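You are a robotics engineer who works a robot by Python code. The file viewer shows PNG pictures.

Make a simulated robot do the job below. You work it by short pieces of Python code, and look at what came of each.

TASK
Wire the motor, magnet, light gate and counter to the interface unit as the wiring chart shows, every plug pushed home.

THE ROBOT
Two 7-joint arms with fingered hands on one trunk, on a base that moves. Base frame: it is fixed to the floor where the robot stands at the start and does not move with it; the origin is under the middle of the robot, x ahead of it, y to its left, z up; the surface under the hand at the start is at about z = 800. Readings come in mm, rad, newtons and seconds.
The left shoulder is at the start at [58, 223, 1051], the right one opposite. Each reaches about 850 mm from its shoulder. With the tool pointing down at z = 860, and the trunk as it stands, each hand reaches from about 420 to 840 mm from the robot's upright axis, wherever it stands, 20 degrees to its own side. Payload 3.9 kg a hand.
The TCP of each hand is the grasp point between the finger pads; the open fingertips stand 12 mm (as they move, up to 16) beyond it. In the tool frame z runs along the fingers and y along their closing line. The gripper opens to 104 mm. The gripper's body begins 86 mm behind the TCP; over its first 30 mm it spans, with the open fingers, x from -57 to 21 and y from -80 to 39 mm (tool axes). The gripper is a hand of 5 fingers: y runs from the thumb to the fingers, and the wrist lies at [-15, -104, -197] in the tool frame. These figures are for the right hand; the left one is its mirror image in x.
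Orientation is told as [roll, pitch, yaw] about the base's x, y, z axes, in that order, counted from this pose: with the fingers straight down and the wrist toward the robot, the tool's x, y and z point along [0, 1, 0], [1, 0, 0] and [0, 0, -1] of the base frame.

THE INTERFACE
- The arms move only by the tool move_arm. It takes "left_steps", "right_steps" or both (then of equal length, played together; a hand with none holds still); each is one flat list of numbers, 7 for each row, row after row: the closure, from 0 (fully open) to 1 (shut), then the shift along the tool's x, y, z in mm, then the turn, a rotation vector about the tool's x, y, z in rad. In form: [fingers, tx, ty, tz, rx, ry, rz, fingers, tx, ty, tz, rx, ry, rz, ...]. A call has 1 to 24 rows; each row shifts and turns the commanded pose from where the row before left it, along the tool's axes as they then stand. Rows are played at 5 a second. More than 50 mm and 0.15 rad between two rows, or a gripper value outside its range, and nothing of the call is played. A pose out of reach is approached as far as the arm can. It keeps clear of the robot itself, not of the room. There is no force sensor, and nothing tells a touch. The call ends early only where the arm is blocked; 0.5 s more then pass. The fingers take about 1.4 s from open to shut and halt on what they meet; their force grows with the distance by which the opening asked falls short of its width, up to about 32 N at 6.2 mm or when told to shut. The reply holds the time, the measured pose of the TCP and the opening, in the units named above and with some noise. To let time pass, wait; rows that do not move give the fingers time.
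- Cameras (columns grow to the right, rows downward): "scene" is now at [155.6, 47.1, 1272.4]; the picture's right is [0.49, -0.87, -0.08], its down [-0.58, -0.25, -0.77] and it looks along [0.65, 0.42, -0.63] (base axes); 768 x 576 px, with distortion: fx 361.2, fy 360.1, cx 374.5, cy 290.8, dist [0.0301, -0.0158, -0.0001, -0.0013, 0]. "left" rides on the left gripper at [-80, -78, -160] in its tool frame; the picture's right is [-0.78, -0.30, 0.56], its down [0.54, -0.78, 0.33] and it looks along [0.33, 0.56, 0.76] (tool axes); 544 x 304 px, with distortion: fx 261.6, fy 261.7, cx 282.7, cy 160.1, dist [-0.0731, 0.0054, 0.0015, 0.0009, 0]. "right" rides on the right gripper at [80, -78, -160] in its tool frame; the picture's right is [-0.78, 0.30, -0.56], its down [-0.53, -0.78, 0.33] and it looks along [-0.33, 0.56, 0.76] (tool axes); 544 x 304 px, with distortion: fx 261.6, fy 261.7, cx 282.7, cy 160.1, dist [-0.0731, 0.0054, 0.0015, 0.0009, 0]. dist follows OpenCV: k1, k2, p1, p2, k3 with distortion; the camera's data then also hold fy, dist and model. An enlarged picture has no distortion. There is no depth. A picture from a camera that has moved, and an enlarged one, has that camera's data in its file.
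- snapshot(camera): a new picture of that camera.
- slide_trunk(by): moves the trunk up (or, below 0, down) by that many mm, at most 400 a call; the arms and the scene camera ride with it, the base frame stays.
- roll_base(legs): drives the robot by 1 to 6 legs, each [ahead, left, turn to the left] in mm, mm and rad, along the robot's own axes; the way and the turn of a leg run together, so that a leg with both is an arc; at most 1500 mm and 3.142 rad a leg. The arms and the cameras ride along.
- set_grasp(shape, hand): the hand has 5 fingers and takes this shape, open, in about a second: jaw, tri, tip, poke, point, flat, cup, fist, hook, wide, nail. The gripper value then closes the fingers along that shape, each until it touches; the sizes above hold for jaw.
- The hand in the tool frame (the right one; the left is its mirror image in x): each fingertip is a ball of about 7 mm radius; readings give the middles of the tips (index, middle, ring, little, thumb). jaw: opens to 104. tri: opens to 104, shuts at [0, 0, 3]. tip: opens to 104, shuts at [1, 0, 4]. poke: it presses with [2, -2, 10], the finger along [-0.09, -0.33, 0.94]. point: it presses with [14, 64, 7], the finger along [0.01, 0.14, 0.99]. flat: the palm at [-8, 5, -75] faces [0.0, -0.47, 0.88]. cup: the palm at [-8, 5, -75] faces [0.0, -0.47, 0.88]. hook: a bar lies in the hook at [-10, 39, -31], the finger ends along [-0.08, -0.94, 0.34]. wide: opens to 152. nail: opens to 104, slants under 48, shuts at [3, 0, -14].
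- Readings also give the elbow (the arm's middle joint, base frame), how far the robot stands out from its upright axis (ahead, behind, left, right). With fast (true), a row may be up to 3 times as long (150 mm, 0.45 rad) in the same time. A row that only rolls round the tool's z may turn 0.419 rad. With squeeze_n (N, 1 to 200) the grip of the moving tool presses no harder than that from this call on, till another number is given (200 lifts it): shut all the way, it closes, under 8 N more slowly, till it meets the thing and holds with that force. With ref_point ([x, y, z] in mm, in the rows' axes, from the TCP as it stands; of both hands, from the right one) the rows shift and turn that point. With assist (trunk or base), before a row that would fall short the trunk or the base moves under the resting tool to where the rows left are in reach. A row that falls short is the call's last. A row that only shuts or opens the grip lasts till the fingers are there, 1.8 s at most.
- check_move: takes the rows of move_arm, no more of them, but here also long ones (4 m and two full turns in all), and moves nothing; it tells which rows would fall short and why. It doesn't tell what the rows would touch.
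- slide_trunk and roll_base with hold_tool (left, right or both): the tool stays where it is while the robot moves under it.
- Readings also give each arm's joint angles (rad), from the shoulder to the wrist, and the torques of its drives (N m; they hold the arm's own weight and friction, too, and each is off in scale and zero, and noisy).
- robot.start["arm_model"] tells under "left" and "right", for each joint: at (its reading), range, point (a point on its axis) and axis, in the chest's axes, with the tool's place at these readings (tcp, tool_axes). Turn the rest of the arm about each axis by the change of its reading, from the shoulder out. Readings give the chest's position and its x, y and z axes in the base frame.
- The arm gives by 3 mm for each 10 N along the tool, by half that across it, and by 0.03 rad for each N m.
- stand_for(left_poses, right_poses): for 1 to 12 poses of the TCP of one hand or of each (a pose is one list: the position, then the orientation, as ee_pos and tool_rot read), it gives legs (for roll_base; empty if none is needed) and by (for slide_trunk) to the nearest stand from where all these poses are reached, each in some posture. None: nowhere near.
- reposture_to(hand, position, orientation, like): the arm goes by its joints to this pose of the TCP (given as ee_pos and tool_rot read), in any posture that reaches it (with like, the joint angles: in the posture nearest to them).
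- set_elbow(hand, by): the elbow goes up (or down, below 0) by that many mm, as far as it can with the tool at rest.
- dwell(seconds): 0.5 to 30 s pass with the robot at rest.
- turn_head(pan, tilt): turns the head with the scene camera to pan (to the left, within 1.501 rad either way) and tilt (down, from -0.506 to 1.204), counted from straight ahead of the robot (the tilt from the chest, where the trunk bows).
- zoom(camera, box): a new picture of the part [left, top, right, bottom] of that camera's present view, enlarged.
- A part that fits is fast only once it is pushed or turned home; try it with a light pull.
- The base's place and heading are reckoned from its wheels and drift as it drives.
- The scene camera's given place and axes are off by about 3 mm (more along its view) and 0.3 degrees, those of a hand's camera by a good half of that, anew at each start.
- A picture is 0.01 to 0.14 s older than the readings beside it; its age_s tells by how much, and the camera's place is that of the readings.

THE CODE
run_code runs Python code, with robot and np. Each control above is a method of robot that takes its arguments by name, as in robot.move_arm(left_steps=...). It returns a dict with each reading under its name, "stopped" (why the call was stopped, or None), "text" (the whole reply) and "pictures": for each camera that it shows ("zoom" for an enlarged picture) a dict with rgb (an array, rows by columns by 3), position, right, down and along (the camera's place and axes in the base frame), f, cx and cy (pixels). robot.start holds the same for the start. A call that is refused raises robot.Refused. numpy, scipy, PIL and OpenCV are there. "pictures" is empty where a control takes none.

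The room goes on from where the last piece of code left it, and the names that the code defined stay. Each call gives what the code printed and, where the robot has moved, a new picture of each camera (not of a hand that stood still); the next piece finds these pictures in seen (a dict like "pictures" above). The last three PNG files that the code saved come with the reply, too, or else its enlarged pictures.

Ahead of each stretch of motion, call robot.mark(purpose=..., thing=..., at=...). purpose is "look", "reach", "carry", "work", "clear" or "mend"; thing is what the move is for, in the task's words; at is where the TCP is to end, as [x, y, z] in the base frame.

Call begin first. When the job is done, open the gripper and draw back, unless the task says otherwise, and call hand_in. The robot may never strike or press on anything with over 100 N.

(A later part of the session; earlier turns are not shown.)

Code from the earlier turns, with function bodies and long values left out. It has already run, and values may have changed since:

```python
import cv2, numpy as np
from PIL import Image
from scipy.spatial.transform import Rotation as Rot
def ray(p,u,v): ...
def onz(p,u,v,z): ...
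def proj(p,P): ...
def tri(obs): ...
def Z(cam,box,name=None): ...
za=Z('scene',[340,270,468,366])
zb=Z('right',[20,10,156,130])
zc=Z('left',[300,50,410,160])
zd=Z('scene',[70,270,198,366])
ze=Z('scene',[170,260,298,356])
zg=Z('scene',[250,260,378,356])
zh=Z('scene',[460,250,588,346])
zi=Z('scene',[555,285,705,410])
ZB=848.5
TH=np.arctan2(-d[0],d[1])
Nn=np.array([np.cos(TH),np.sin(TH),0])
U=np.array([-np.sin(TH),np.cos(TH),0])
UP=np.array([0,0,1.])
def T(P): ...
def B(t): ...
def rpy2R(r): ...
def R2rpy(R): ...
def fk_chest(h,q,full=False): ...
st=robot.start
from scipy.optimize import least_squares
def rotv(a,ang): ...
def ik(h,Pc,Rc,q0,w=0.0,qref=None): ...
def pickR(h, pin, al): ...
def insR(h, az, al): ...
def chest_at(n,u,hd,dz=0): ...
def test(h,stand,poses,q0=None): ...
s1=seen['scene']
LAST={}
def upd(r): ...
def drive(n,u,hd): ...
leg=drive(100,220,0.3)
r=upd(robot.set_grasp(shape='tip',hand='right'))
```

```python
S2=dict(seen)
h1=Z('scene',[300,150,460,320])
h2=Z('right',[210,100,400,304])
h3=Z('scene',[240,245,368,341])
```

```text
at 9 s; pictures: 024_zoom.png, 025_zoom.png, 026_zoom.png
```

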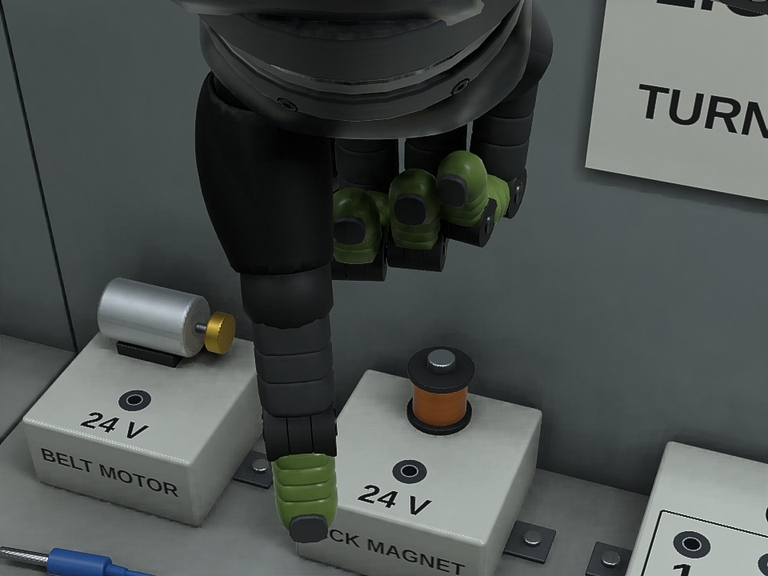

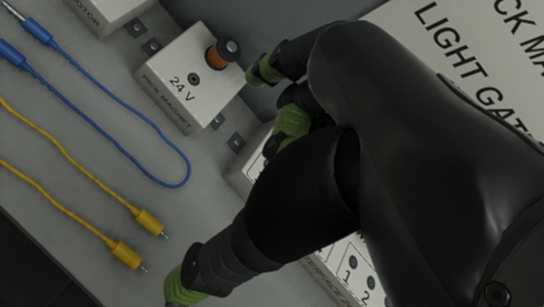

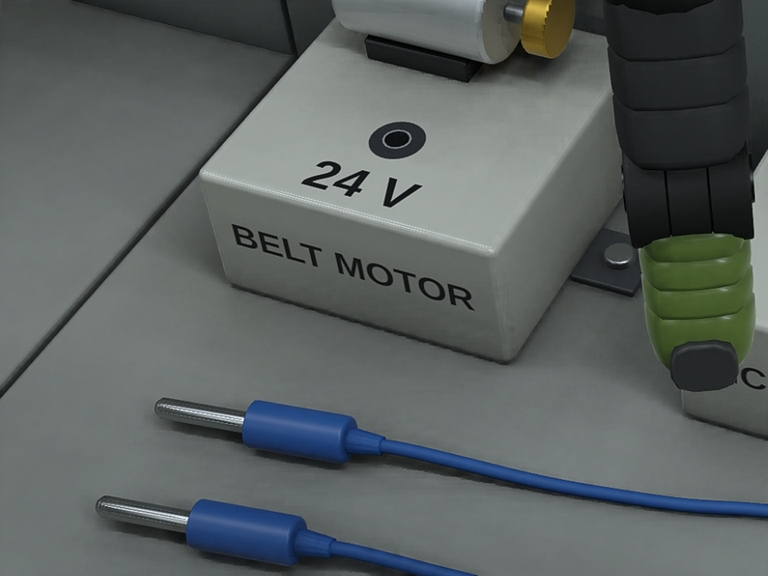

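```python
def pose(h,r=None):
    r=r or LAST
    return np.array(r[h+'_ee_pos'],float),rpy2R(r[h+'_tool_rot'])
P,R=pose('right')
def toolray(p,u,v,P,R):
    o,d=ray(p,u,v); return R.T@(o-P),R.T@d
for nm,uv in [('mid',(360,280)),('ring',(417,270)),('lit',(470,247)),('lit2',(518,216)),('thumb',(308,540))]:
    o,d=toolray(h1,*uv,P,R); print(nm,[ (o+d*(y-o[1])/d[1]).round() for y in ((10,20,30,40) if nm!='thumb' else (-65,-58))])
for t in LAST['right_fingertips']: print(t,proj(h1,P+R@t),proj(h2,P+R@t))
h4=Z('right',[90,50,230,150])
h5=Z('left',[370,10,500,120])
h6=Z('scene',[440,280,700,400])
```

```text
mid [array([ -9.,  10., -17.]), array([ -8.,  20., -10.]), array([-8., 30., -3.]), array([-7., 40.,  4.])]
ring [array([-24.,  10., -21.]), array([-24.,  20., -14.]), array([-24.,  30.,  -7.]), array([-24.,  40.,  -0.])]
lit [array([-38.,  10., -28.]), array([-39.,  20., -22.]), array([-39.,  30., -15.]), array([-40.,  40.,  -9.])]
lit2 [array([-50.,  10., -38.]), array([-51.,  20., -32.]), array([-52.,  30., -26.]), array([-53.,  40., -20.])]
thumb [array([  0., -65.,   8.]), array([  1., -58.,  15.])]
[-0.4, 57.9, 1.8] [341.29 241.45] [261.76  78.19]
[-8.8, -2.9, -42.2] [356.29 226.98] [302.55 162.7 ]
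[-24.9, -7.3, -52.0] [420.58 203.55] [345.43 186.44]
[-35.3, -9.2, -54.7] [463.81 198.75] [367.31 201.28]
[0.0, -58.3, 1.6] [311.06 502.97] [188.56 289.61]
at 11 s; pictures: 027_zoom.png, 028_zoom.png, 029_zoom.png
```

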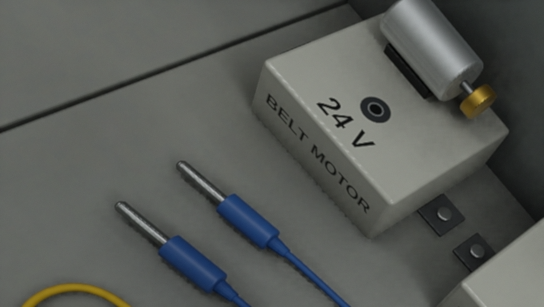

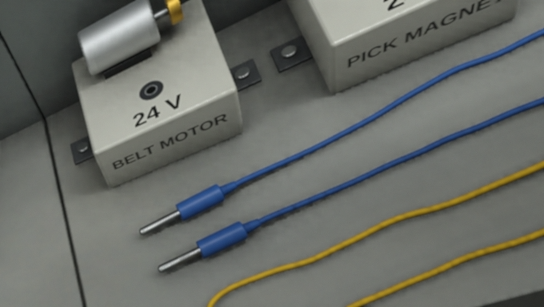

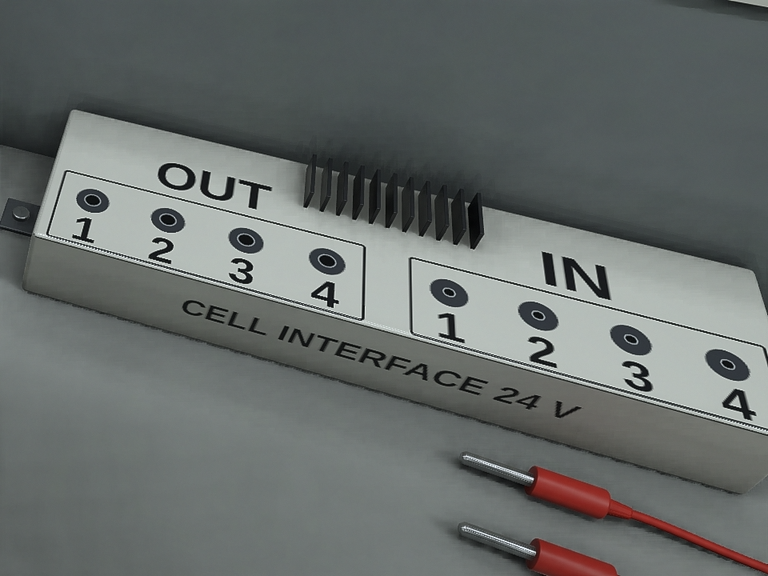

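```python
pts={'MOT':[(397,139),(375,109),(151,90)],'b1tip':[(155,406),(178,163),(140,232)],'b2tip':[(96,505),(117,204),(159,269)],'b1end':[(383,446),(288,255),(238,184)]}
for k,v in pts.items():
    Pp,e=tri([(p,*uv) for p,uv in zip((h3,h4,h5),v)]); print(k,T(Pp),np.array(e), T(onz(h3,*v[0],ZB if k=='MOT' else 808.5)),T(onz(h4,*v[1],ZB if k=='MOT' else 808.5)))
for k,uv in dict(OUT1=(92,200),OUT2=(168,220),OUT3=(246,240),OUT4=(327,261),IN1=(449,293),IN4=(727,364)).items(): print(k,T(onz(h6,*uv,ZB)))
print('MAG',T(onz(h1,409,471,ZB)))
print('cams',T(S2['scene']['position']),T(S2['left']['position']))
def segd(p1,q1,p2,q2):
    t=np.linspace(0,1,60)[:,None]; A=p1+(q1-p1)*t; d=q2-p2
    s_=np.clip(((A-p2)@d)/(d@d+1e-9),0,1)[:,None]
    return np.linalg.norm(A-(p2+s_*d),axis=1).min()
HC=[((0,-14,3),(0,-24,-20),8),((0,-24,-20),(3,-38,-50),10),((3,-38,-50),(5,-55,-95),19),((0,14,3),(3,24,-15),8),((3,24,-15),(5,36,-38),9),((5,36,-38),(8,22,-80),10),
((-10,10,-30),(-42,10,-40),10),((-10,32,-38),(-44,30,-45),10),((-15,10,-85),(-15,-55,-150),38),((-15,-55,-150),(-15,-104,-197),45),((80,-78,-160),(85,-90,-180),22),((80,-85,-175),(10,-70,-160),8)]
def los(h,P,R,elbow,sh,cam,tip):
    m=np.array([1 if h=='right' else -1,1,1]); 
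    near=tip+(cam-tip)*0.45
    a=min(segd(tip,near,P+R@(m*np.array(p)),P+R@(m*np.array(q)))-r for p,q,r in HC)
    W=P+R@(m*np.array([-15,-104,-197]))
    b=min(segd(tip,cam,W,elbow)-50,segd(tip,cam,elbow,sh)-55)
    return a,b
def chest_now(): return np.array(LAST['chest position']),np.array(LAST['chest axes']).T
al=np.radians(32)
C,CA=chest_now()
for nm,u in [('MOT',556),('MAG',403),('OUT1',265),('OUT3',189)]:
    for az in (0.9,0.6,0.3,0,-.4,-.8,-1.1):
        Pp=B([666,u,896]);R=insR('right',az,al)
        q,e,m=ik('right',CA.T@(Pp-C),CA.T@R,[2,0,-2,1.5,-2.4,.8,-2.4],w=0.3)
        p_=C+fk_chest('right',q,True)[2]@CA.T
        print(nm,az,f'err {e:.0f} m {m:.2f}',q,T(p_[3]).round(),'scene',np.round(los('right',Pp,R,p_[3],p_[1],S2['scene']['position'],B([666,u,850]))),'left',np.round(los('right',Pp,R,p_[3],p_[1],S2['left']['position'],B([666,u,850]))))
```

```text
MOT [671.61 560.3  846.48] [1.45 2.61 2.3 ] [669.82 557.38 848.5 ] [667.11 559.93 848.5 ]
b1tip [581.55 596.63 806.6 ] [1.49 2.43 2.05] [580.74 593.82 808.5 ] [578.13 595.89 808.5 ]
b2tip [543.7  591.06 807.08] [1.48 2.27 1.87] [543.36 588.61 808.5 ] [540.87 590.62 808.5 ]
b1end [590.01 526.52 807.48] [1.2  1.8  1.22] [589.9  524.93 808.5 ] [587.66 526.67 808.5 ]
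OUT1 [667.5  265.99 848.5 ]
OUT2 [666.95 226.94 848.5 ]
OUT3 [666.77 188.36 848.5 ]
OUT4 [666.43 149.74 848.5 ]
IN1 [665.7   94.23 848.5 ]
IN4 [665.37 -21.75 848.5 ]
MAG [668.43 404.39 848.5 ]
cams [ 253.66  268.87 1265.2 ] [ 253.92  563.58 1264.  ]
MOT 0.9 err 0 m 0.15 [ 2.01  0.05 -2.22  1.14 -2.71 -0.4  -2.84] [ 527.  113. 1128.] scene [  2. 103.] left [  0. 167.]
MOT 0.6 err 0 m 0.20 [ 2.02  0.07 -2.14  1.34 -2.65  0.06 -2.8 ] [ 527.  109. 1133.] scene [-1. 56.] left [ -2. 139.]
MOT 0.3 err 0 m 0.25 [ 2.01  0.   -2.08  1.4  -2.61  0.47 -2.69] [ 520.  131. 1131.] scene [-16.   2.] left [ -8. 102.]
MOT 0 err 0 m 0.27 [ 2.   -0.13 -2.05  1.33 -2.51  0.81 -2.62] [ 503.  171. 1127.] scene [-37. -46.] left [-13.  57.]
MOT -0.4 err 0 m 0.06 [ 1.91 -0.34 -1.97  1.04 -2.4   1.18 -2.62] [ 469.  230. 1095.] scene [  6. -48.] left [-37.  -9.]
MOT -0.8 err 225 m 0.00 [ 1.74 -0.4  -1.83  0.48 -2.48  1.44 -2.71] [ 458.  246. 1045.] scene [ 18. -36.] left [-10. -34.]
MOT -1.1 err 419 m 0.00 [ 1.68 -0.4  -1.97  0.13 -2.36  1.61 -2.68] [ 458.  245. 1028.] scene [ 17. -36.] left [  5. -43.]
MAG 0.9 err 0 m 0.04 [ 2.1   0.51 -2.23  1.59 -2.82 -0.38 -2.94] [ 533.  -35. 1143.] scene [  0. 137.] left [ 11. 190.]
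MAG 0.6 err 0 m 0.09 [ 2.06  0.54 -2.13  1.78 -2.75  0.09 -2.92] [ 534.  -45. 1133.] scene [-6. 98.] left [  4. 173.]
MAG 0.3 err 0 m 0.10 [ 2.    0.5  -2.01  1.89 -2.77  0.56 -2.79] [ 541.  -28. 1118.] scene [-10.  52.] left [  1. 147.]
MAG 0 err 0 m 0.14 [ 2.05  0.33 -2.05  1.89 -2.73  0.93 -2.54] [ 539.   24. 1138.] scene [-27.   1.] left [ -3. 111.]
MAG -0.4 err 0 m 0.38 [ 2.1   0.07 -2.09  1.74 -2.48  1.28 -2.33] [ 520.  106. 1159.] scene [-16. -45.] left [-9. 50.]
MAG -0.8 err 0 m 0.27 [ 2.05 -0.13 -2.07  1.44 -2.24  1.55 -2.28] [ 499.  170. 1141.] scene [  7. -29.] left [-36. -20.]
MAG -1.1 err 0 m 0.12 [ 1.97 -0.28 -2.05  1.11 -2.13  1.72 -2.29] [ 480.  212. 1113.] scene [ 15. -22.] left [-15. -45.]
OUT1 0.9 err 17 m 0.00 [ 2.26  0.83 -2.44  1.77 -2.86 -0.55 -3.  ] [ 491. -142. 1153.] scene [ -0. 166.] left [ 17. 199.]
OUT1 0.6 err 0 m 0.02 [ 2.25  0.91 -2.36  1.98 -2.85 -0.09 -2.97] [ 482. -162. 1143.] scene [ -2. 138.] left [ 14. 191.]
OUT1 0.3 err 0 m 0.01 [ 2.06  0.94 -2.1   2.14 -2.75  0.41 -2.99] [ 490. -164. 1108.] scene [ -9. 101.] left [  8. 174.]
OUT1 0 err 0 m 0.05 [ 1.96  0.83 -1.96  2.21 -2.81  0.88 -2.78] [ 512. -131. 1095.] scene [-13.  56.] left [  7. 146.]
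OUT1 -0.4 err 0 m 0.19 [ 2.11  0.51 -2.12  2.15 -2.68  1.33 -2.37] [ 532.  -35. 1148.] scene [-38. -10.] left [ 2. 94.]
OUT1 -0.8 err 0 m 0.38 [ 2.19  0.21 -2.19  1.94 -2.32  1.56 -2.11] [ 521.   58. 1182.] scene [-10. -44.] left [-3. 27.]
OUT1 -1.1 err 0 m 0.33 [ 2.18  0.06 -2.21  1.72 -2.07  1.68 -2.03] [ 511.  107. 1180.] scene [  5. -11.] left [-28. -28.]
OUT3 0.9 err 70 m 0.00 [ 2.41  0.98 -2.57  1.78 -2.86 -0.7  -3.  ] [ 457. -188. 1156.] scene [  7. 179.] left [ 19. 200.]
OUT3 0.6 err 47 m 0.00 [ 2.47  1.07 -2.57  2.01 -2.86 -0.27 -3.  ] [ 438. -209. 1151.] scene [ -1. 157.] left [ 18. 196.]
OUT3 0.3 err 0 m 0.00 [ 2.34  1.13 -2.43  2.19 -2.8   0.22 -3.  ] [ 438. -219. 1125.] scene [ -2. 125.] left [ 14. 184.]
OUT3 0 err 0 m 0.04 [ 1.93  1.13 -1.94  2.3  -2.78  0.75 -2.96] [ 460. -208. 1074.] scene [-10.  84.] left [ 10. 161.]
OUT3 -0.4 err 0 m 0.07 [ 2.02  0.83 -2.04  2.31 -2.79  1.31 -2.55] [ 510. -131. 1108.] scene [-19.  19.] left [  9. 113.]
OUT3 -0.8 err 0 m 0.35 [ 2.2   0.46 -2.22  2.15 -2.46  1.59 -2.14] [ 525.  -23. 1173.] scene [-30. -39.] left [ 5. 49.]
OUT3 -1.1 err 0 m 0.30 [ 2.23  0.26 -2.26  1.95 -2.16  1.68 -1.98] [ 519.   39. 1191.] scene [ -4. -22.] left [-11.  -4.]
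at 11 s; pictures: none, as the robot has not moved
```

```python
SU=dict(MOT=556,MAG=403.4,OUT1=265.5,OUT2=227,OUT3=188.5,OUT4=150,IN1=94.5,IN2=56,IN3=17.5,IN4=-21,GATE=-160.3,CNT=-314.3)
SOCK={k:B([667,u,848]) for k,u in SU.items()}
OBS=[]; STAND=1; VIEW=0
SZ={'scene':(768,576),'left':(544,304),'right':(544,304)}
def snap(cam): return robot.snapshot(camera=cam)['pictures'][cam]
def zoom_at(cam,P,k=6,pic=None):
    pic=pic or snap(cam); c=proj(pic,P); W,H=SZ[cam]; w,h=W/k/2,H/k/2
    if (np.array(P)-pic['position'])@pic['along']<20 or not(3<c[0]<W-3 and 3<c[1]<H-3): return None
    x=np.clip(c[0],w,W-w); y=np.clip(c[1],h,H-h)
    return Z(cam,[x-w,y-h,x+w,y+h])
def rectify(p,P,half=20,ppm=10):
    g=np.arange(-half*ppm,half*ppm+1)/ppm
    A,Bq=np.meshgrid(-g,-g)   # columns: -u ; rows: -n
    Q=np.array(P)+A[...,None]*U+Bq[...,None]*Nn-p['position']
    d=Q@p['along']; mx=p['f']*(Q@p['right'])/d+p['cx']; my=p.get('fy',p['f'])*(Q@p['down'])/d+p['cy']
    return cv2.remap(np.ascontiguousarray(p['rgb']),mx.astype('f4'),my.astype('f4'),cv2.INTER_LINEAR)
def find_disc(p,P,half=20,ppm=10):
    im=rectify(p,P,half,ppm); g=cv2.GaussianBlur(im.mean(2).astype('f4'),(0,0),1.5)
    n=g.shape[0]; yy,xx=np.mgrid[-110:111,-110:111]; rr=np.hypot(xx,yy)/ppm
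    ker=np.where((rr>5.5)&(rr<8.2),-1.,0)/((rr>5.5)&(rr<8.2)).sum()+np.where((rr>9.5)&(rr<11),1.,0)/((rr>9.5)&(rr<11)).sum()
    sc=cv2.filter2D(g,-1,ker.astype('f4')); sc[:110]=sc[-110:]=-99; sc[:,:110]=sc[:,-110:]=-99
    cy,cx=np.unravel_index(sc.argmax(),sc.shape); c=np.array([cx,cy],float)
    for it in range(2):
        an=np.linspace(0,2*np.pi,90,endpoint=False); rs=np.arange(68,112,.5)
        X=(c[0]+np.outer(np.cos(an),rs)).astype('f4');Y=(c[1]+np.outer(np.sin(an),rs)).astype('f4')
        pr=cv2.remap(g,X,Y,cv2.INTER_LINEAR); lo=np.median(pr[:,:8]); hi=np.median(pr[:,-10:]); th=(lo+hi)/2
        E=[]
        for i in range(90):
            j=np.where((pr[i,:-1]<th)&(pr[i,1:]>=th))[0]
            if len(j)==1 and abs(pr[i,-5]-hi)<.3*(hi-lo) and abs(pr[i,2]-lo)<.3*(hi-lo):
                r_=rs[j[0]]+.5*(th-pr[i,j[0]])/(pr[i,j[0]+1]-pr[i,j[0]]); E.append(c+r_*np.array([np.cos(an[i]),np.sin(an[i])]))
        if len(E)<45 or hi-lo<25: return None
        E=np.array(E); f=least_squares(lambda x:np.linalg.norm(E-x[:2],axis=1)-x[2],[*c,88],loss='soft_l1',f_scale=1.); c=f.x[:2]
    Q=np.array(P)-(c[0]/ppm-half)*U-(c[1]/ppm-half)*Nn
    return Q,f.x[2]/ppm,len(E),float(np.std(f.fun))/ppm
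def camR(p):
    M=np.column_stack([p['right'],p['down'],p['along']]); u_,_,vt=np.linalg.svd(M); return u_@vt
def add_obs(cam,p,name,uv,sig=1.):
    o,d=ray(p,*uv); M=np.column_stack([p['right'],p['down'],p['along']]); dc=np.linalg.solve(M,d)
    OBS.append(dict(cam=cam,name=name,stand=STAND,view=VIEW,pos=np.array(p['position']),R=camR(p),xy=dc[:2]/dc[2],sig=sig))
def survey(cams,names=None,verbose=True):
    global VIEW; VIEW+=1
    for cam in cams:
        pic=snap(cam)
        for k in names or SOCK:
            p=zoom_at(cam,SOCK[k],pic=pic)
            if p is None: continue
            f=find_disc(p,SOCK[k])
            if f is None or not 8.2<f[1]<9.6 or f[3]>.35: continue
            add_obs(cam,p,k,proj(p,f[0]))
            if verbose: print(cam,k,T(f[0]),round(f[1],2),f[2],round(f[3],2))
survey(['scene','right','left'])
for i in range(4):
    p=snap('right'); print(p['position'],np.round(p['along']*1000,1),np.round(p['right']*1000,1))
Image.fromarray(rectify(zoom_at('right',SOCK['MOT']),SOCK['MOT'])).save('a.png')
```

```text
scene MOT [670.   557.59 848.  ] 8.51 90 0.05
scene MAG [668.78 404.36 848.  ] 8.53 90 0.05
scene OUT1 [667.72 265.72 848.  ] 8.54 90 0.06
scene OUT2 [667.42 227.05 848.  ] 8.53 90 0.05
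scene OUT3 [667.06 188.34 848.  ] 8.54 90 0.06
scene OUT4 [666.82 149.64 848.  ] 8.54 90 0.05
scene IN1 [666.35  94.11 848.  ] 8.55 90 0.06
scene IN2 [666.1   55.32 848.  ] 8.54 90 0.05
scene IN3 [665.7   16.72 848.  ] 8.51 90 0.08
scene IN4 [665.45 -22.11 848.  ] 8.6 90 0.04
right MOT [667.44 559.66 848.  ] 8.47 90 0.03
right MAG [666.14 406.12 848.  ] 8.47 90 0.03
right IN1 [663.27  96.28 848.  ] 8.43 90 0.04
right IN2 [662.99  57.5  848.  ] 8.43 90 0.05
left MOT [673.19 560.88 848.  ] 8.57 90 0.02
[ 204.8  554.5 1212.2] [ 637.9  109.  -762.4] [ 732.5 -391.3  557. ]
[ 204.8  554.5 1212.2] [ 637.9  109.1 -762.4] [ 732.5 -391.3  556.9]
[ 204.7  554.5 1212.2] [ 637.9  109.1 -762.4] [ 732.5 -391.3  556.9]
[ 204.7  554.5 1212.2] [ 637.9  109.1 -762.4] [ 732.5 -391.3  556.9]
at 17 s; pictures: a.png
```

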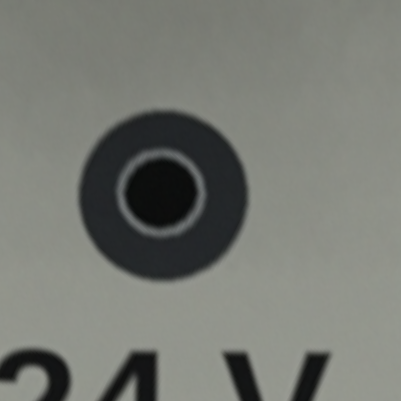

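```python
# start pictures as calibration data of stand 0
STAND=0; VIEW+=1
for cam,p,names in [('scene',za,['IN1','IN2','IN3','IN4']),('scene',zd,['MOT']),('scene',ze,['MAG']),('scene',zg,['OUT1','OUT2','OUT3','OUT4']),('scene',zh,['GATE']),('scene',zi,['CNT']),('right',zb,['IN1','IN2','IN3','IN4']),('left',zc,['IN1','IN2','IN3','IN4','OUT4'])]:
    for k in names:
        f=find_disc(p,SOCK[k])
        if f is not None and f[3]<.3: add_obs(cam,p,k,proj(p,f[0]))
        else: print('miss',cam,k)
STAND=1
from scipy.spatial.transform import Slerp
from scipy.interpolate import CubicSpline, PchipInterpolator
CMD={h:[*pose(h),0.] for h in('left','right')}
def mkrows(h,wps,vmax=42,wmax=.135,ease=True,nmin=1):
    P0,R0_,g0=CMD[h]; Ps=[P0]+[np.array(w[0],float) for w in wps]; Rs=[R0_]+[w[1] for w in wps]; gs=[g0]+[w[2] for w in wps]
    L=[max(np.linalg.norm(Ps[i+1]-Ps[i])/vmax,np.linalg.norm(Rot.from_matrix(Rs[i].T@Rs[i+1]).as_rotvec())/wmax,1e-3) for i in range(len(wps))]
    s_=np.r_[0,np.cumsum(L)]; fp=PchipInterpolator(s_,np.array(Ps)) if len(wps)>1 else (lambda t:P0+(Ps[1]-P0)*t/s_[-1])
    fr=Slerp(s_,Rot.from_matrix(Rs)); n=max(nmin,int(np.ceil(s_[-1]+(1 if ease and s_[-1]>2 else 0))))
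    while True:
        w=np.ones(n)
        if ease and n>2: w[0]=.55; w[-1]=.45
        ts=np.minimum(np.cumsum(w)/w.sum()*s_[-1],s_[-1]); rows=[];P,R=P0,R0_; path=[]
        for t in ts:
            Pn=np.array(fp(t));Rn=fr(t).as_matrix(); g=float(np.interp(t,s_,gs))
            rows.append([g,*(R.T@(Pn-P)),*Rot.from_matrix(R.T@Rn).as_rotvec()]); P,R=Pn,Rn; path.append([P,R,g])
        rows=np.array(rows)
        if np.linalg.norm(rows[:,1:4],axis=1).max()<49.5 and np.linalg.norm(rows[:,4:],axis=1).max()<.149: return rows,path
        n+=1
def status(h):
    P,R=pose(h); print(h,'tcp',T(P),'off cmd',T(P-CMD[h][0]),'rot off',(Rot.from_matrix(R@CMD[h][1].T).as_rotvec()*1000).round(),'w',LAST[h+'_grip_width'],'q',np.array(LAST[h+'_joint angles']),'elbow',T(LAST[h+'_elbow']).round())
def go(h,wps,check=False,quiet=False,kw={},**k):
    rows,path=mkrows(h,wps,**k)
    if check:
        print(len(rows),'rows'); print(robot.check_move(**{h+'_steps':[float(x) for x in rows[:24].ravel()]})['text']); return
    for i in range(0,len(rows),24):
        r=upd(robot.move_arm(**{h+'_steps':[float(x) for x in rows[i:i+24].ravel()]},**kw))
        CMD[h]=list(path[min(i+24,len(rows))-1])
        if r.get('stopped'): print(r['text']); break
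    if not quiet: status(h)
    return r
def mark(p,t,at): robot.mark(purpose=p,thing=t,at=[float(x) for x in at])
AL=np.radians(32)
def unit(v): v=np.array(v,float); return v/np.linalg.norm(v)
pin=unit(B([581.5-590,596.6-526.5,0])); cen=B([580,595.5,808])-pin*44
print(T(cen))
Rp=pickR('right',pin,AL)
wp=[(cen+UP*75,Rp,.72)]
go('right',wp,check=True)
```

```text
[585.3  551.82 808.  ]
8 rows
every row is in reach
right fingertips at the last pose, as now bent (base frame): [[373.0, 767.0, 882.0], [336.0, 708.0, 919.0], [342.0, 690.0, 918.0], [347.0, 678.0, 918.0], [270.0, 708.0, 883.0]]
at 19 s; pictures: scene
```

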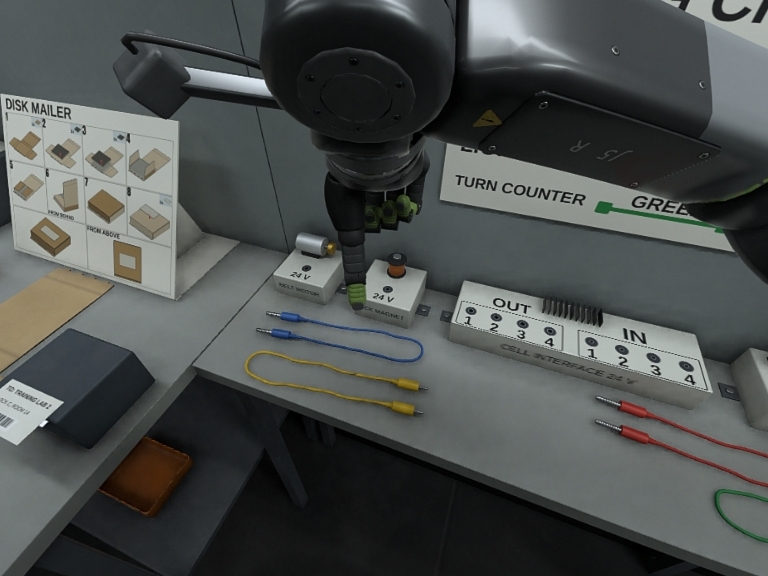

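```python
mark('reach','blue lead, first plug',cen+UP*75)
r=go('right',wp)
print(LAST['right_fingertips'])
survey(['scene','right','left'])
zc1=Z('scene',[420,0,768,260])
```

```text
right tcp [585.33 552.28 881.5 ] off cmd [ 0.03  0.46 -1.5 ] rot off [-3. -3.  3.] w 29.4 q [ 1.68  0.05 -1.52  1.51 -2.37  1.21 -1.19] elbow [ 533.  121. 1033.]
[[-0.5, 21.5, 3.9], [-9.2, -3.7, -47.4], [-25.2, -6.1, -54.9], [-36.1, -8.4, -62.5], [-0.4, -23.3, 2.7]]
scene OUT1 [667.6  265.65 848.  ] 8.49 53 0.26
scene OUT2 [667.37 226.96 848.  ] 8.51 62 0.04
left MOT [673.09 560.82 848.  ] 8.57 58 0.02
at 22 s; pictures: scene, right, 075_zoom.png, 077_zoom.png, 078_zoom.png
```

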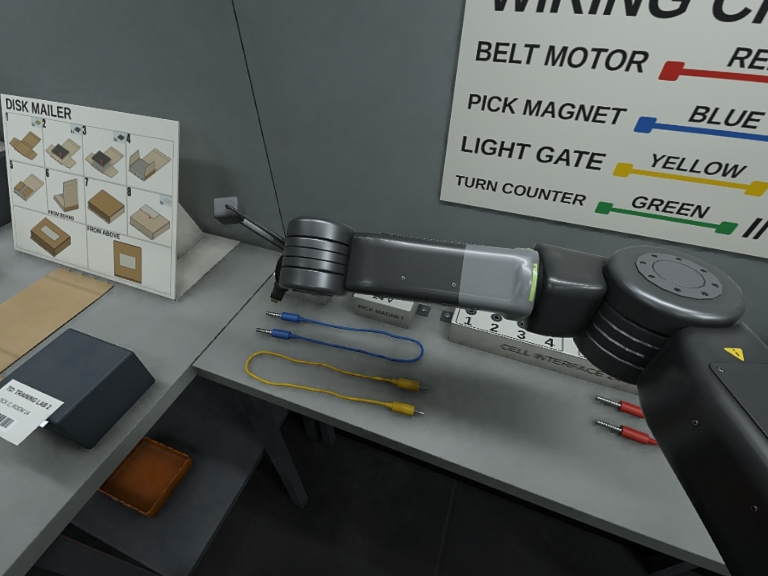

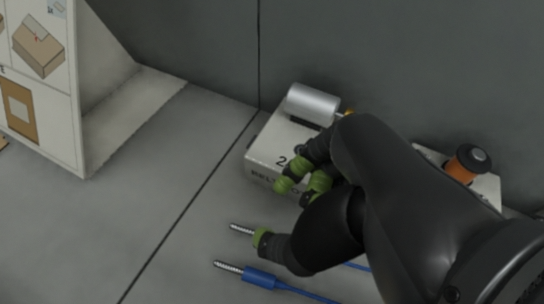

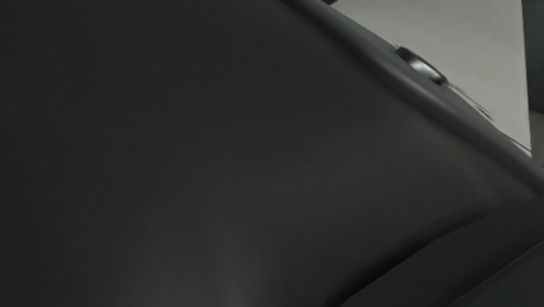

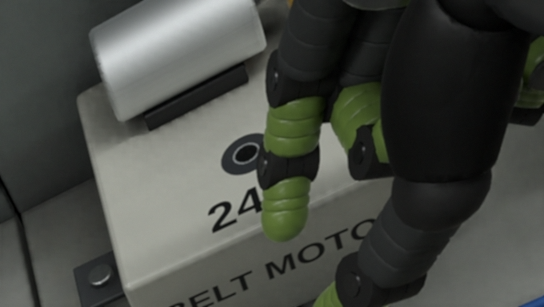

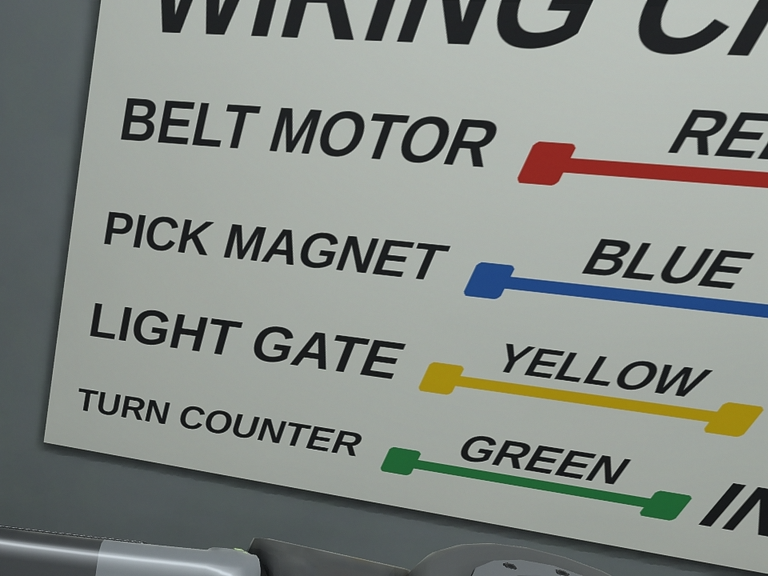

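```python
mark('look','wiring chart',CMD['right'][0])
r=upd(robot.turn_head(pan=-0.25,tilt=0.55))
survey(['scene'])
P,R=pose('right')
l1=zoom_at('left',P+R@[-10,10,-20],k=4)
r1=zoom_at('right',P+R@[10,0,20],k=2)
Image.fromarray(l1['rgb']).resize((1088,614),Image.LANCZOS).save('a.png')
Image.fromarray(r1['rgb']).resize((1088,614),Image.LANCZOS).save('b.png')
```

```text
scene GATE [ 664.96 -163.39  848.  ] 8.57 90 0.04
scene CNT [ 663.76 -317.97  848.  ] 8.58 90 0.05
at 23 s; pictures: scene, a.png, b.png
```

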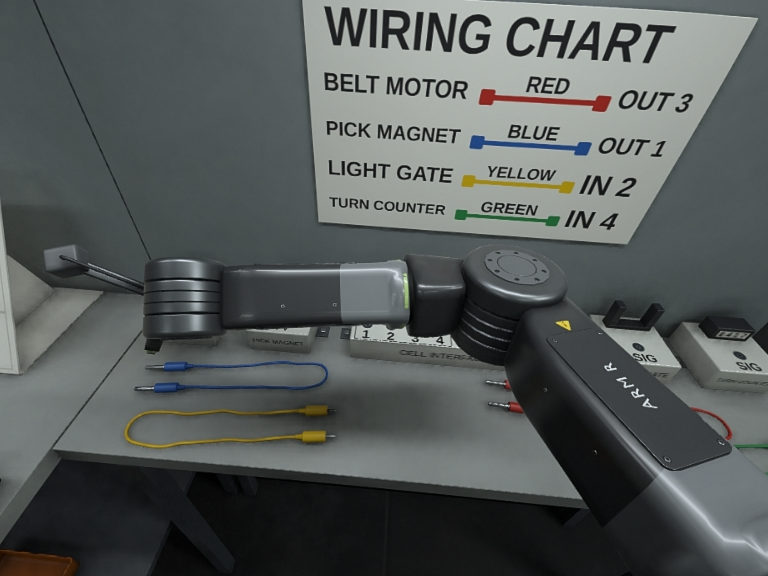

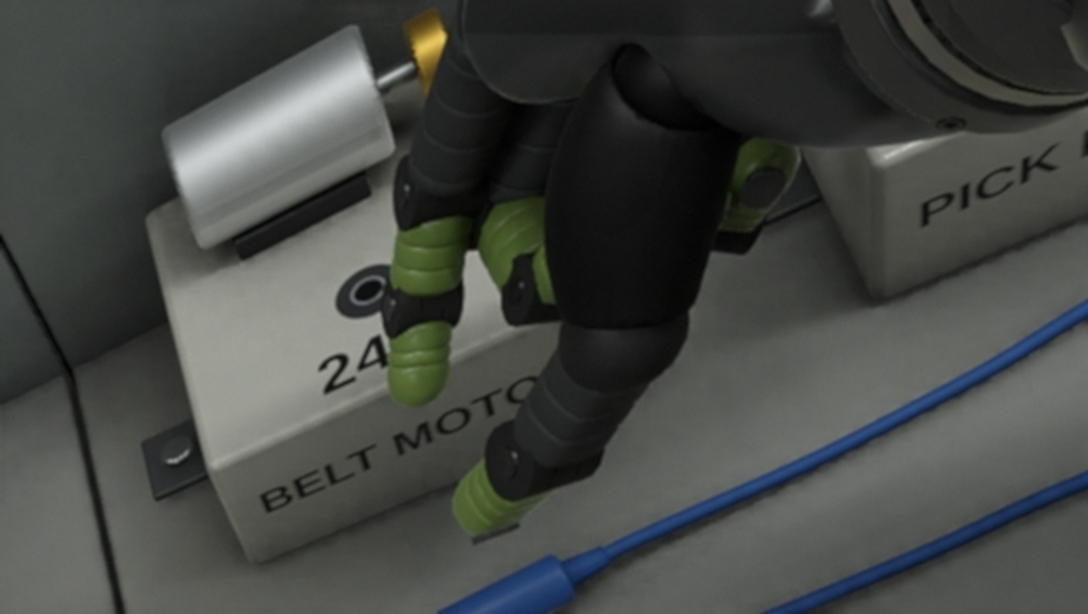

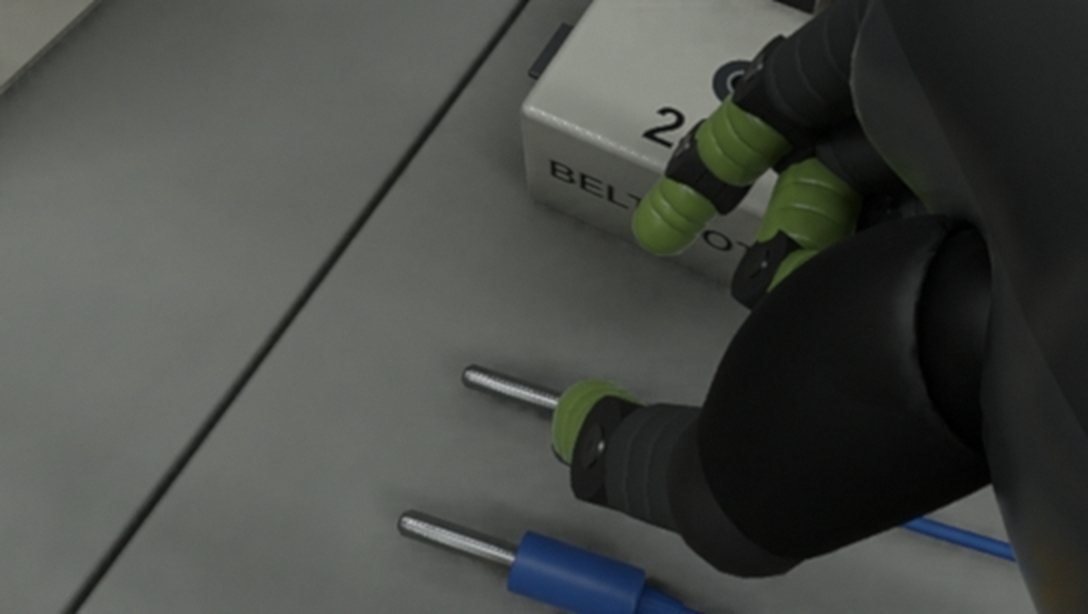

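```python
def h2x(uv): return ((uv[0]+.5)/2-.5,(uv[1]+.5)/2-.5)
for k,(a,b) in dict(iDIP=((392,308),(685,155)),iPIP=((405,190),(762,72)),mDIP=((521,287),(762,265)),tIP=((512,461),(596,447)),itip=((416,377),(663,225))).items():
    Q,e=tri([(l1,*h2x(a)),(r1,*h2x(b))]); print(k,R.T@(Q-P),np.round(e,1), 'bench rel',T(Q-P))
for i in (0,4):
    t=np.array(LAST['right_fingertips'][i]); print(t,proj(l1,P+R@t)*2,proj(r1,P+R@t)*2)
o,d=toolray(l1,*h2x((735,252)),P,R); print([ (o+d*(y-o[1])/d[1]).round() for y in (-10,0,10,20)])
print('b1 tip',T(onz(r1,*h2x((463,374)),808.5)),'b2 tip',T(onz(r1,*h2x((400,520)),808.5)),T(onz(r1,*h2x((518,562)),808.5)))
print('width b2',np.linalg.norm(onz(r1,*h2x((585,549)),808.5)-onz(r1,*h2x((566,610)),808.5)))
```

```text
iDIP [ 14.15  20.36 -19.99] [1.8 1.8] bench rel [19.98  4.04 24.47]
iPIP [ 18.5   25.04 -45.62] [2. 2.] bench rel [25.82 -5.09 48.55]
mDIP [  4.37  -4.45 -41.35] [0.4 0.4] bench rel [ -2.21 -18.46  37.47]
tIP [ 11.82 -35.79 -23.35] [0.1 0.1] bench rel [-35.26  -6.67  26.04]
itip [ 6.51 13.34 -6.13] [1.2 1.2] bench rel [12.94  3.96  8.65]
[-0.5 21.5  3.9] [421.59 387.44] [670.44 215.93]
[ -0.4 -23.3   2.7] [495.97 510.99] [600.   420.94]
[array([-37., -10., -47.]), array([-45.,   0., -39.]), array([-54.,  10., -31.]), array([-63.,  20., -23.])]
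b1 tip [578.36 597.04 808.5 ] b2 tip [541.63 591.89 808.5 ] [545.25 562.61 808.5 ]
width b2 13.464797128062587
at 23 s; pictures: none, as the robot has not moved
```

```python
AL=np.radians(40); G=np.array([0,-.5,3.6])
Rp=pickR('right',pin,AL); cen=B([586,550,808.5])
tgt=cen-Rp@G
mark('reach','blue lead, first plug',tgt)
r=go('right',[(tgt+UP*30,Rp,.76),(tgt+UP*7,Rp,.76)],vmax=25)
def show(ps,name='a.png',scale=None):
    ims=[]
    for p in ps:
        if p is None: continue
        im=p['rgb'] if isinstance(p,dict) else p
        ims.append(cv2.resize(im,None,fx=scale or (2 if im.shape[1]<600 else 1),fy=scale or (2 if im.shape[1]<600 else 1),interpolation=cv2.INTER_CUBIC))
    W=max(i.shape[1] for i in ims)
    Image.fromarray(np.vstack([np.pad(i,((0,0),(0,W-i.shape[1]),(0,0))) for i in ims])).save(name)
P,R=pose('right')
r1=zoom_at('right',cen,k=3.5); l1=zoom_at('left',cen,k=6); s1=zoom_at('scene',cen,k=6)
show([r1],'a.png');show([l1],'b.png');show([s1],'c.png')
print(LAST['right_fingertips'])
for i in (0,4):
    t=np.array(LAST['right_fingertips'][i]); print(T(P+R@t),proj(r1,P+R@t)*2,proj(l1,P+R@t)*2,proj(s1,P+R@t))
```

```text
right tcp [585.56 548.48 819.1 ] off cmd [-1.21  0.72  0.84] rot off [-3. -1. -3.] w 25.1 q [ 1.51  0.12 -1.58  1.55 -2.61  1.05 -1.02] elbow [528.  97. 977.]
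[[0.8, 19.7, 3.6], [-9.2, -3.7, -47.4], [-25.1, -7.7, -56.0], [-36.1, -8.4, -62.5], [0.1, -20.4, 2.6]]
[604.78 553.7  816.83] [578.9  117.08] [466.98 211.17] [392.64 207.81]
[565.1  547.81 817.19] [470.68 450.39] [568.86 379.41] [338.42 335.19]
at 24 s; pictures: scene, right, a.png, b.png, c.png
```

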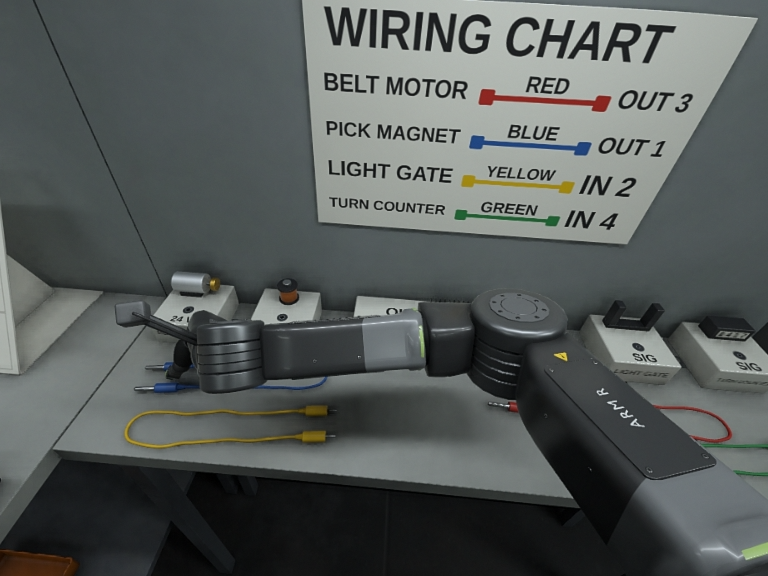

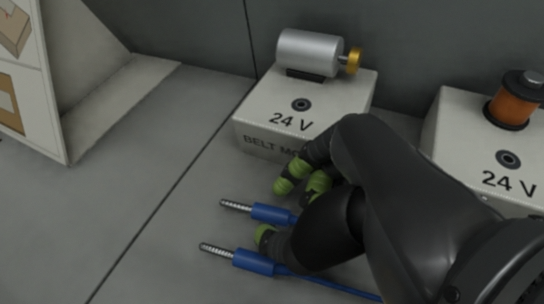

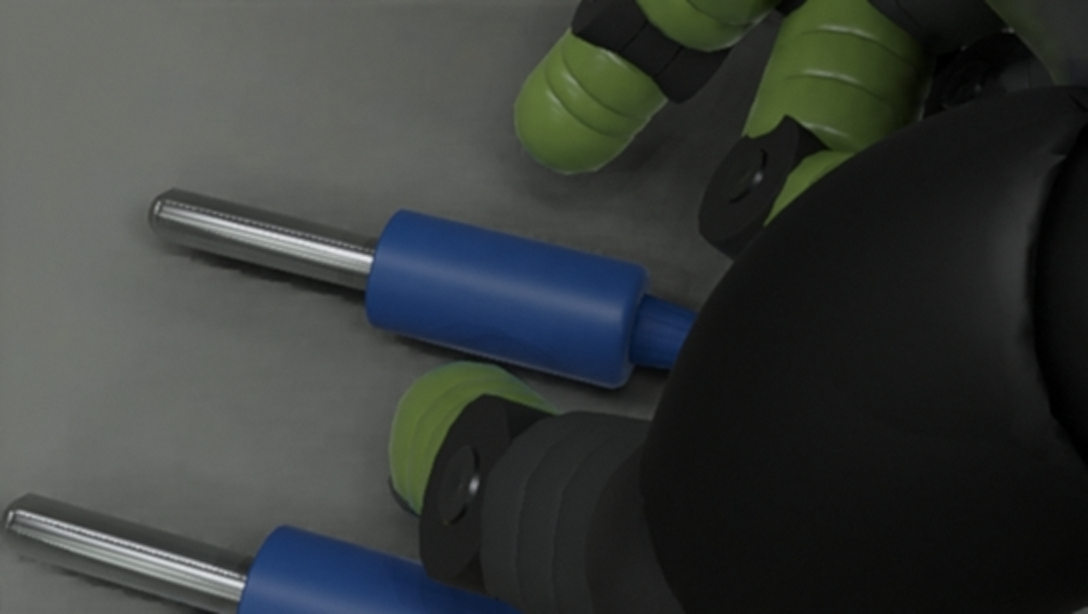

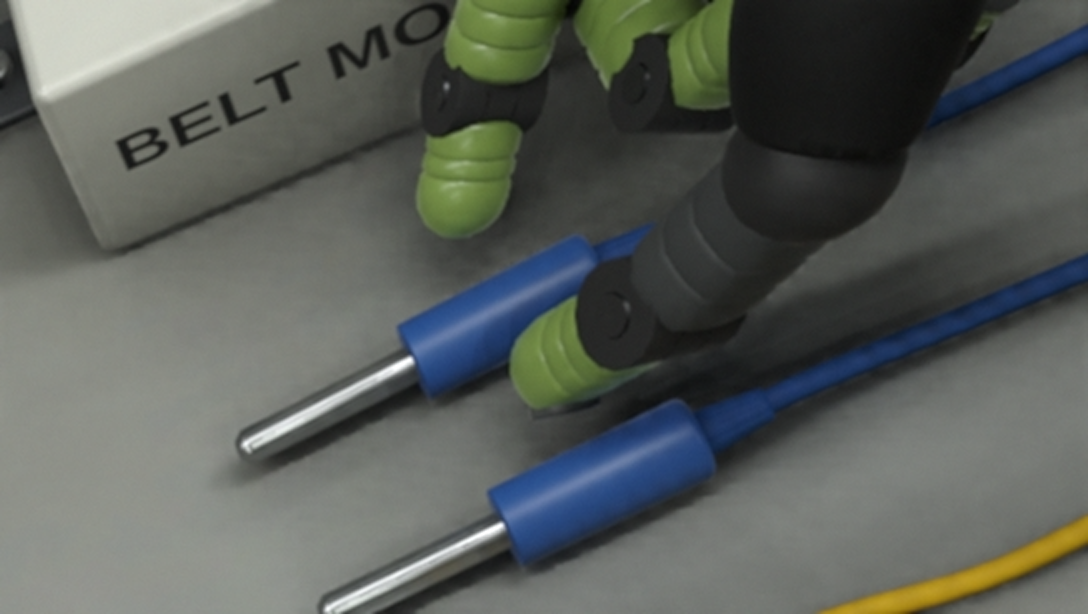

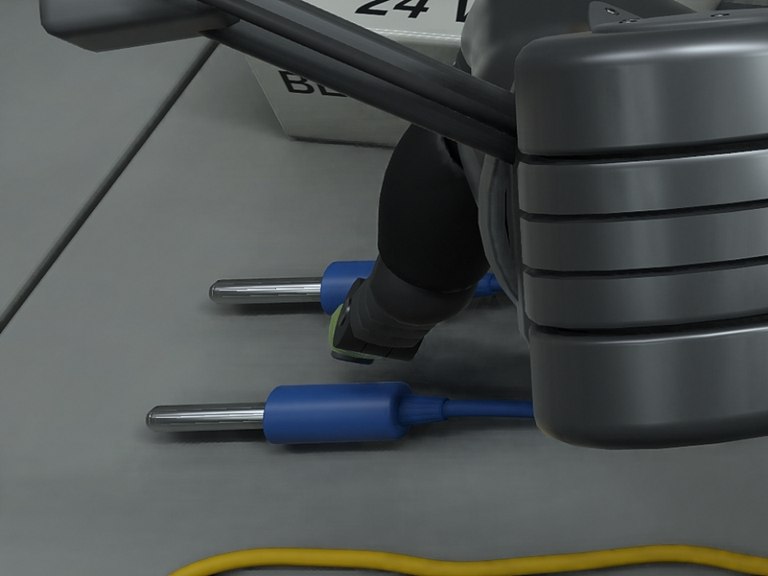

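```python
survey(['right'],['MOT','MAG'])
print('tip',T(onz(r1,*h2x((150,212)),808.5)),'front',T(onz(r1,*h2x((383,266)),808.5)),'rear',T(onz(r1,*h2x((636,326)),808.5)))
r=go('right',[(tgt+Nn*.8-UP*1.5,Rp,.76)],vmax=5)
print(LAST['right_fingertips'],LAST['right_joint torques'])
r1=zoom_at('right',cen,k=3.5); l1=zoom_at('left',cen,k=6)
show([r1],'a.png');show([l1],'b.png')
```

```text
right MOT [667.85 561.46 848.  ] 8.49 90 0.03
right MAG [666.31 408.52 848.  ] 8.47 90 0.04
tip [578.78 597.91 808.5 ] front [583.02 569.1  808.5 ] rear [587.2  539.64 808.5 ]
right tcp [587.69 549.64 812.1 ] off cmd [0.11 1.88 2.34] rot off [ 2.  1. -1.] w 25.2 q [ 1.5   0.12 -1.58  1.54 -2.63  1.03 -1.02] elbow [529.  99. 975.]
[[0.8, 19.7, 3.6], [-9.2, -3.7, -47.4], [-25.1, -7.7, -56.0], [-36.1, -8.4, -62.5], [0.1, -20.4, 2.6]] [13.33, -1.62, 5.79, 0.65, -0.67, -0.28, -0.15]
at 25 s; pictures: scene, right, a.png, b.png
```

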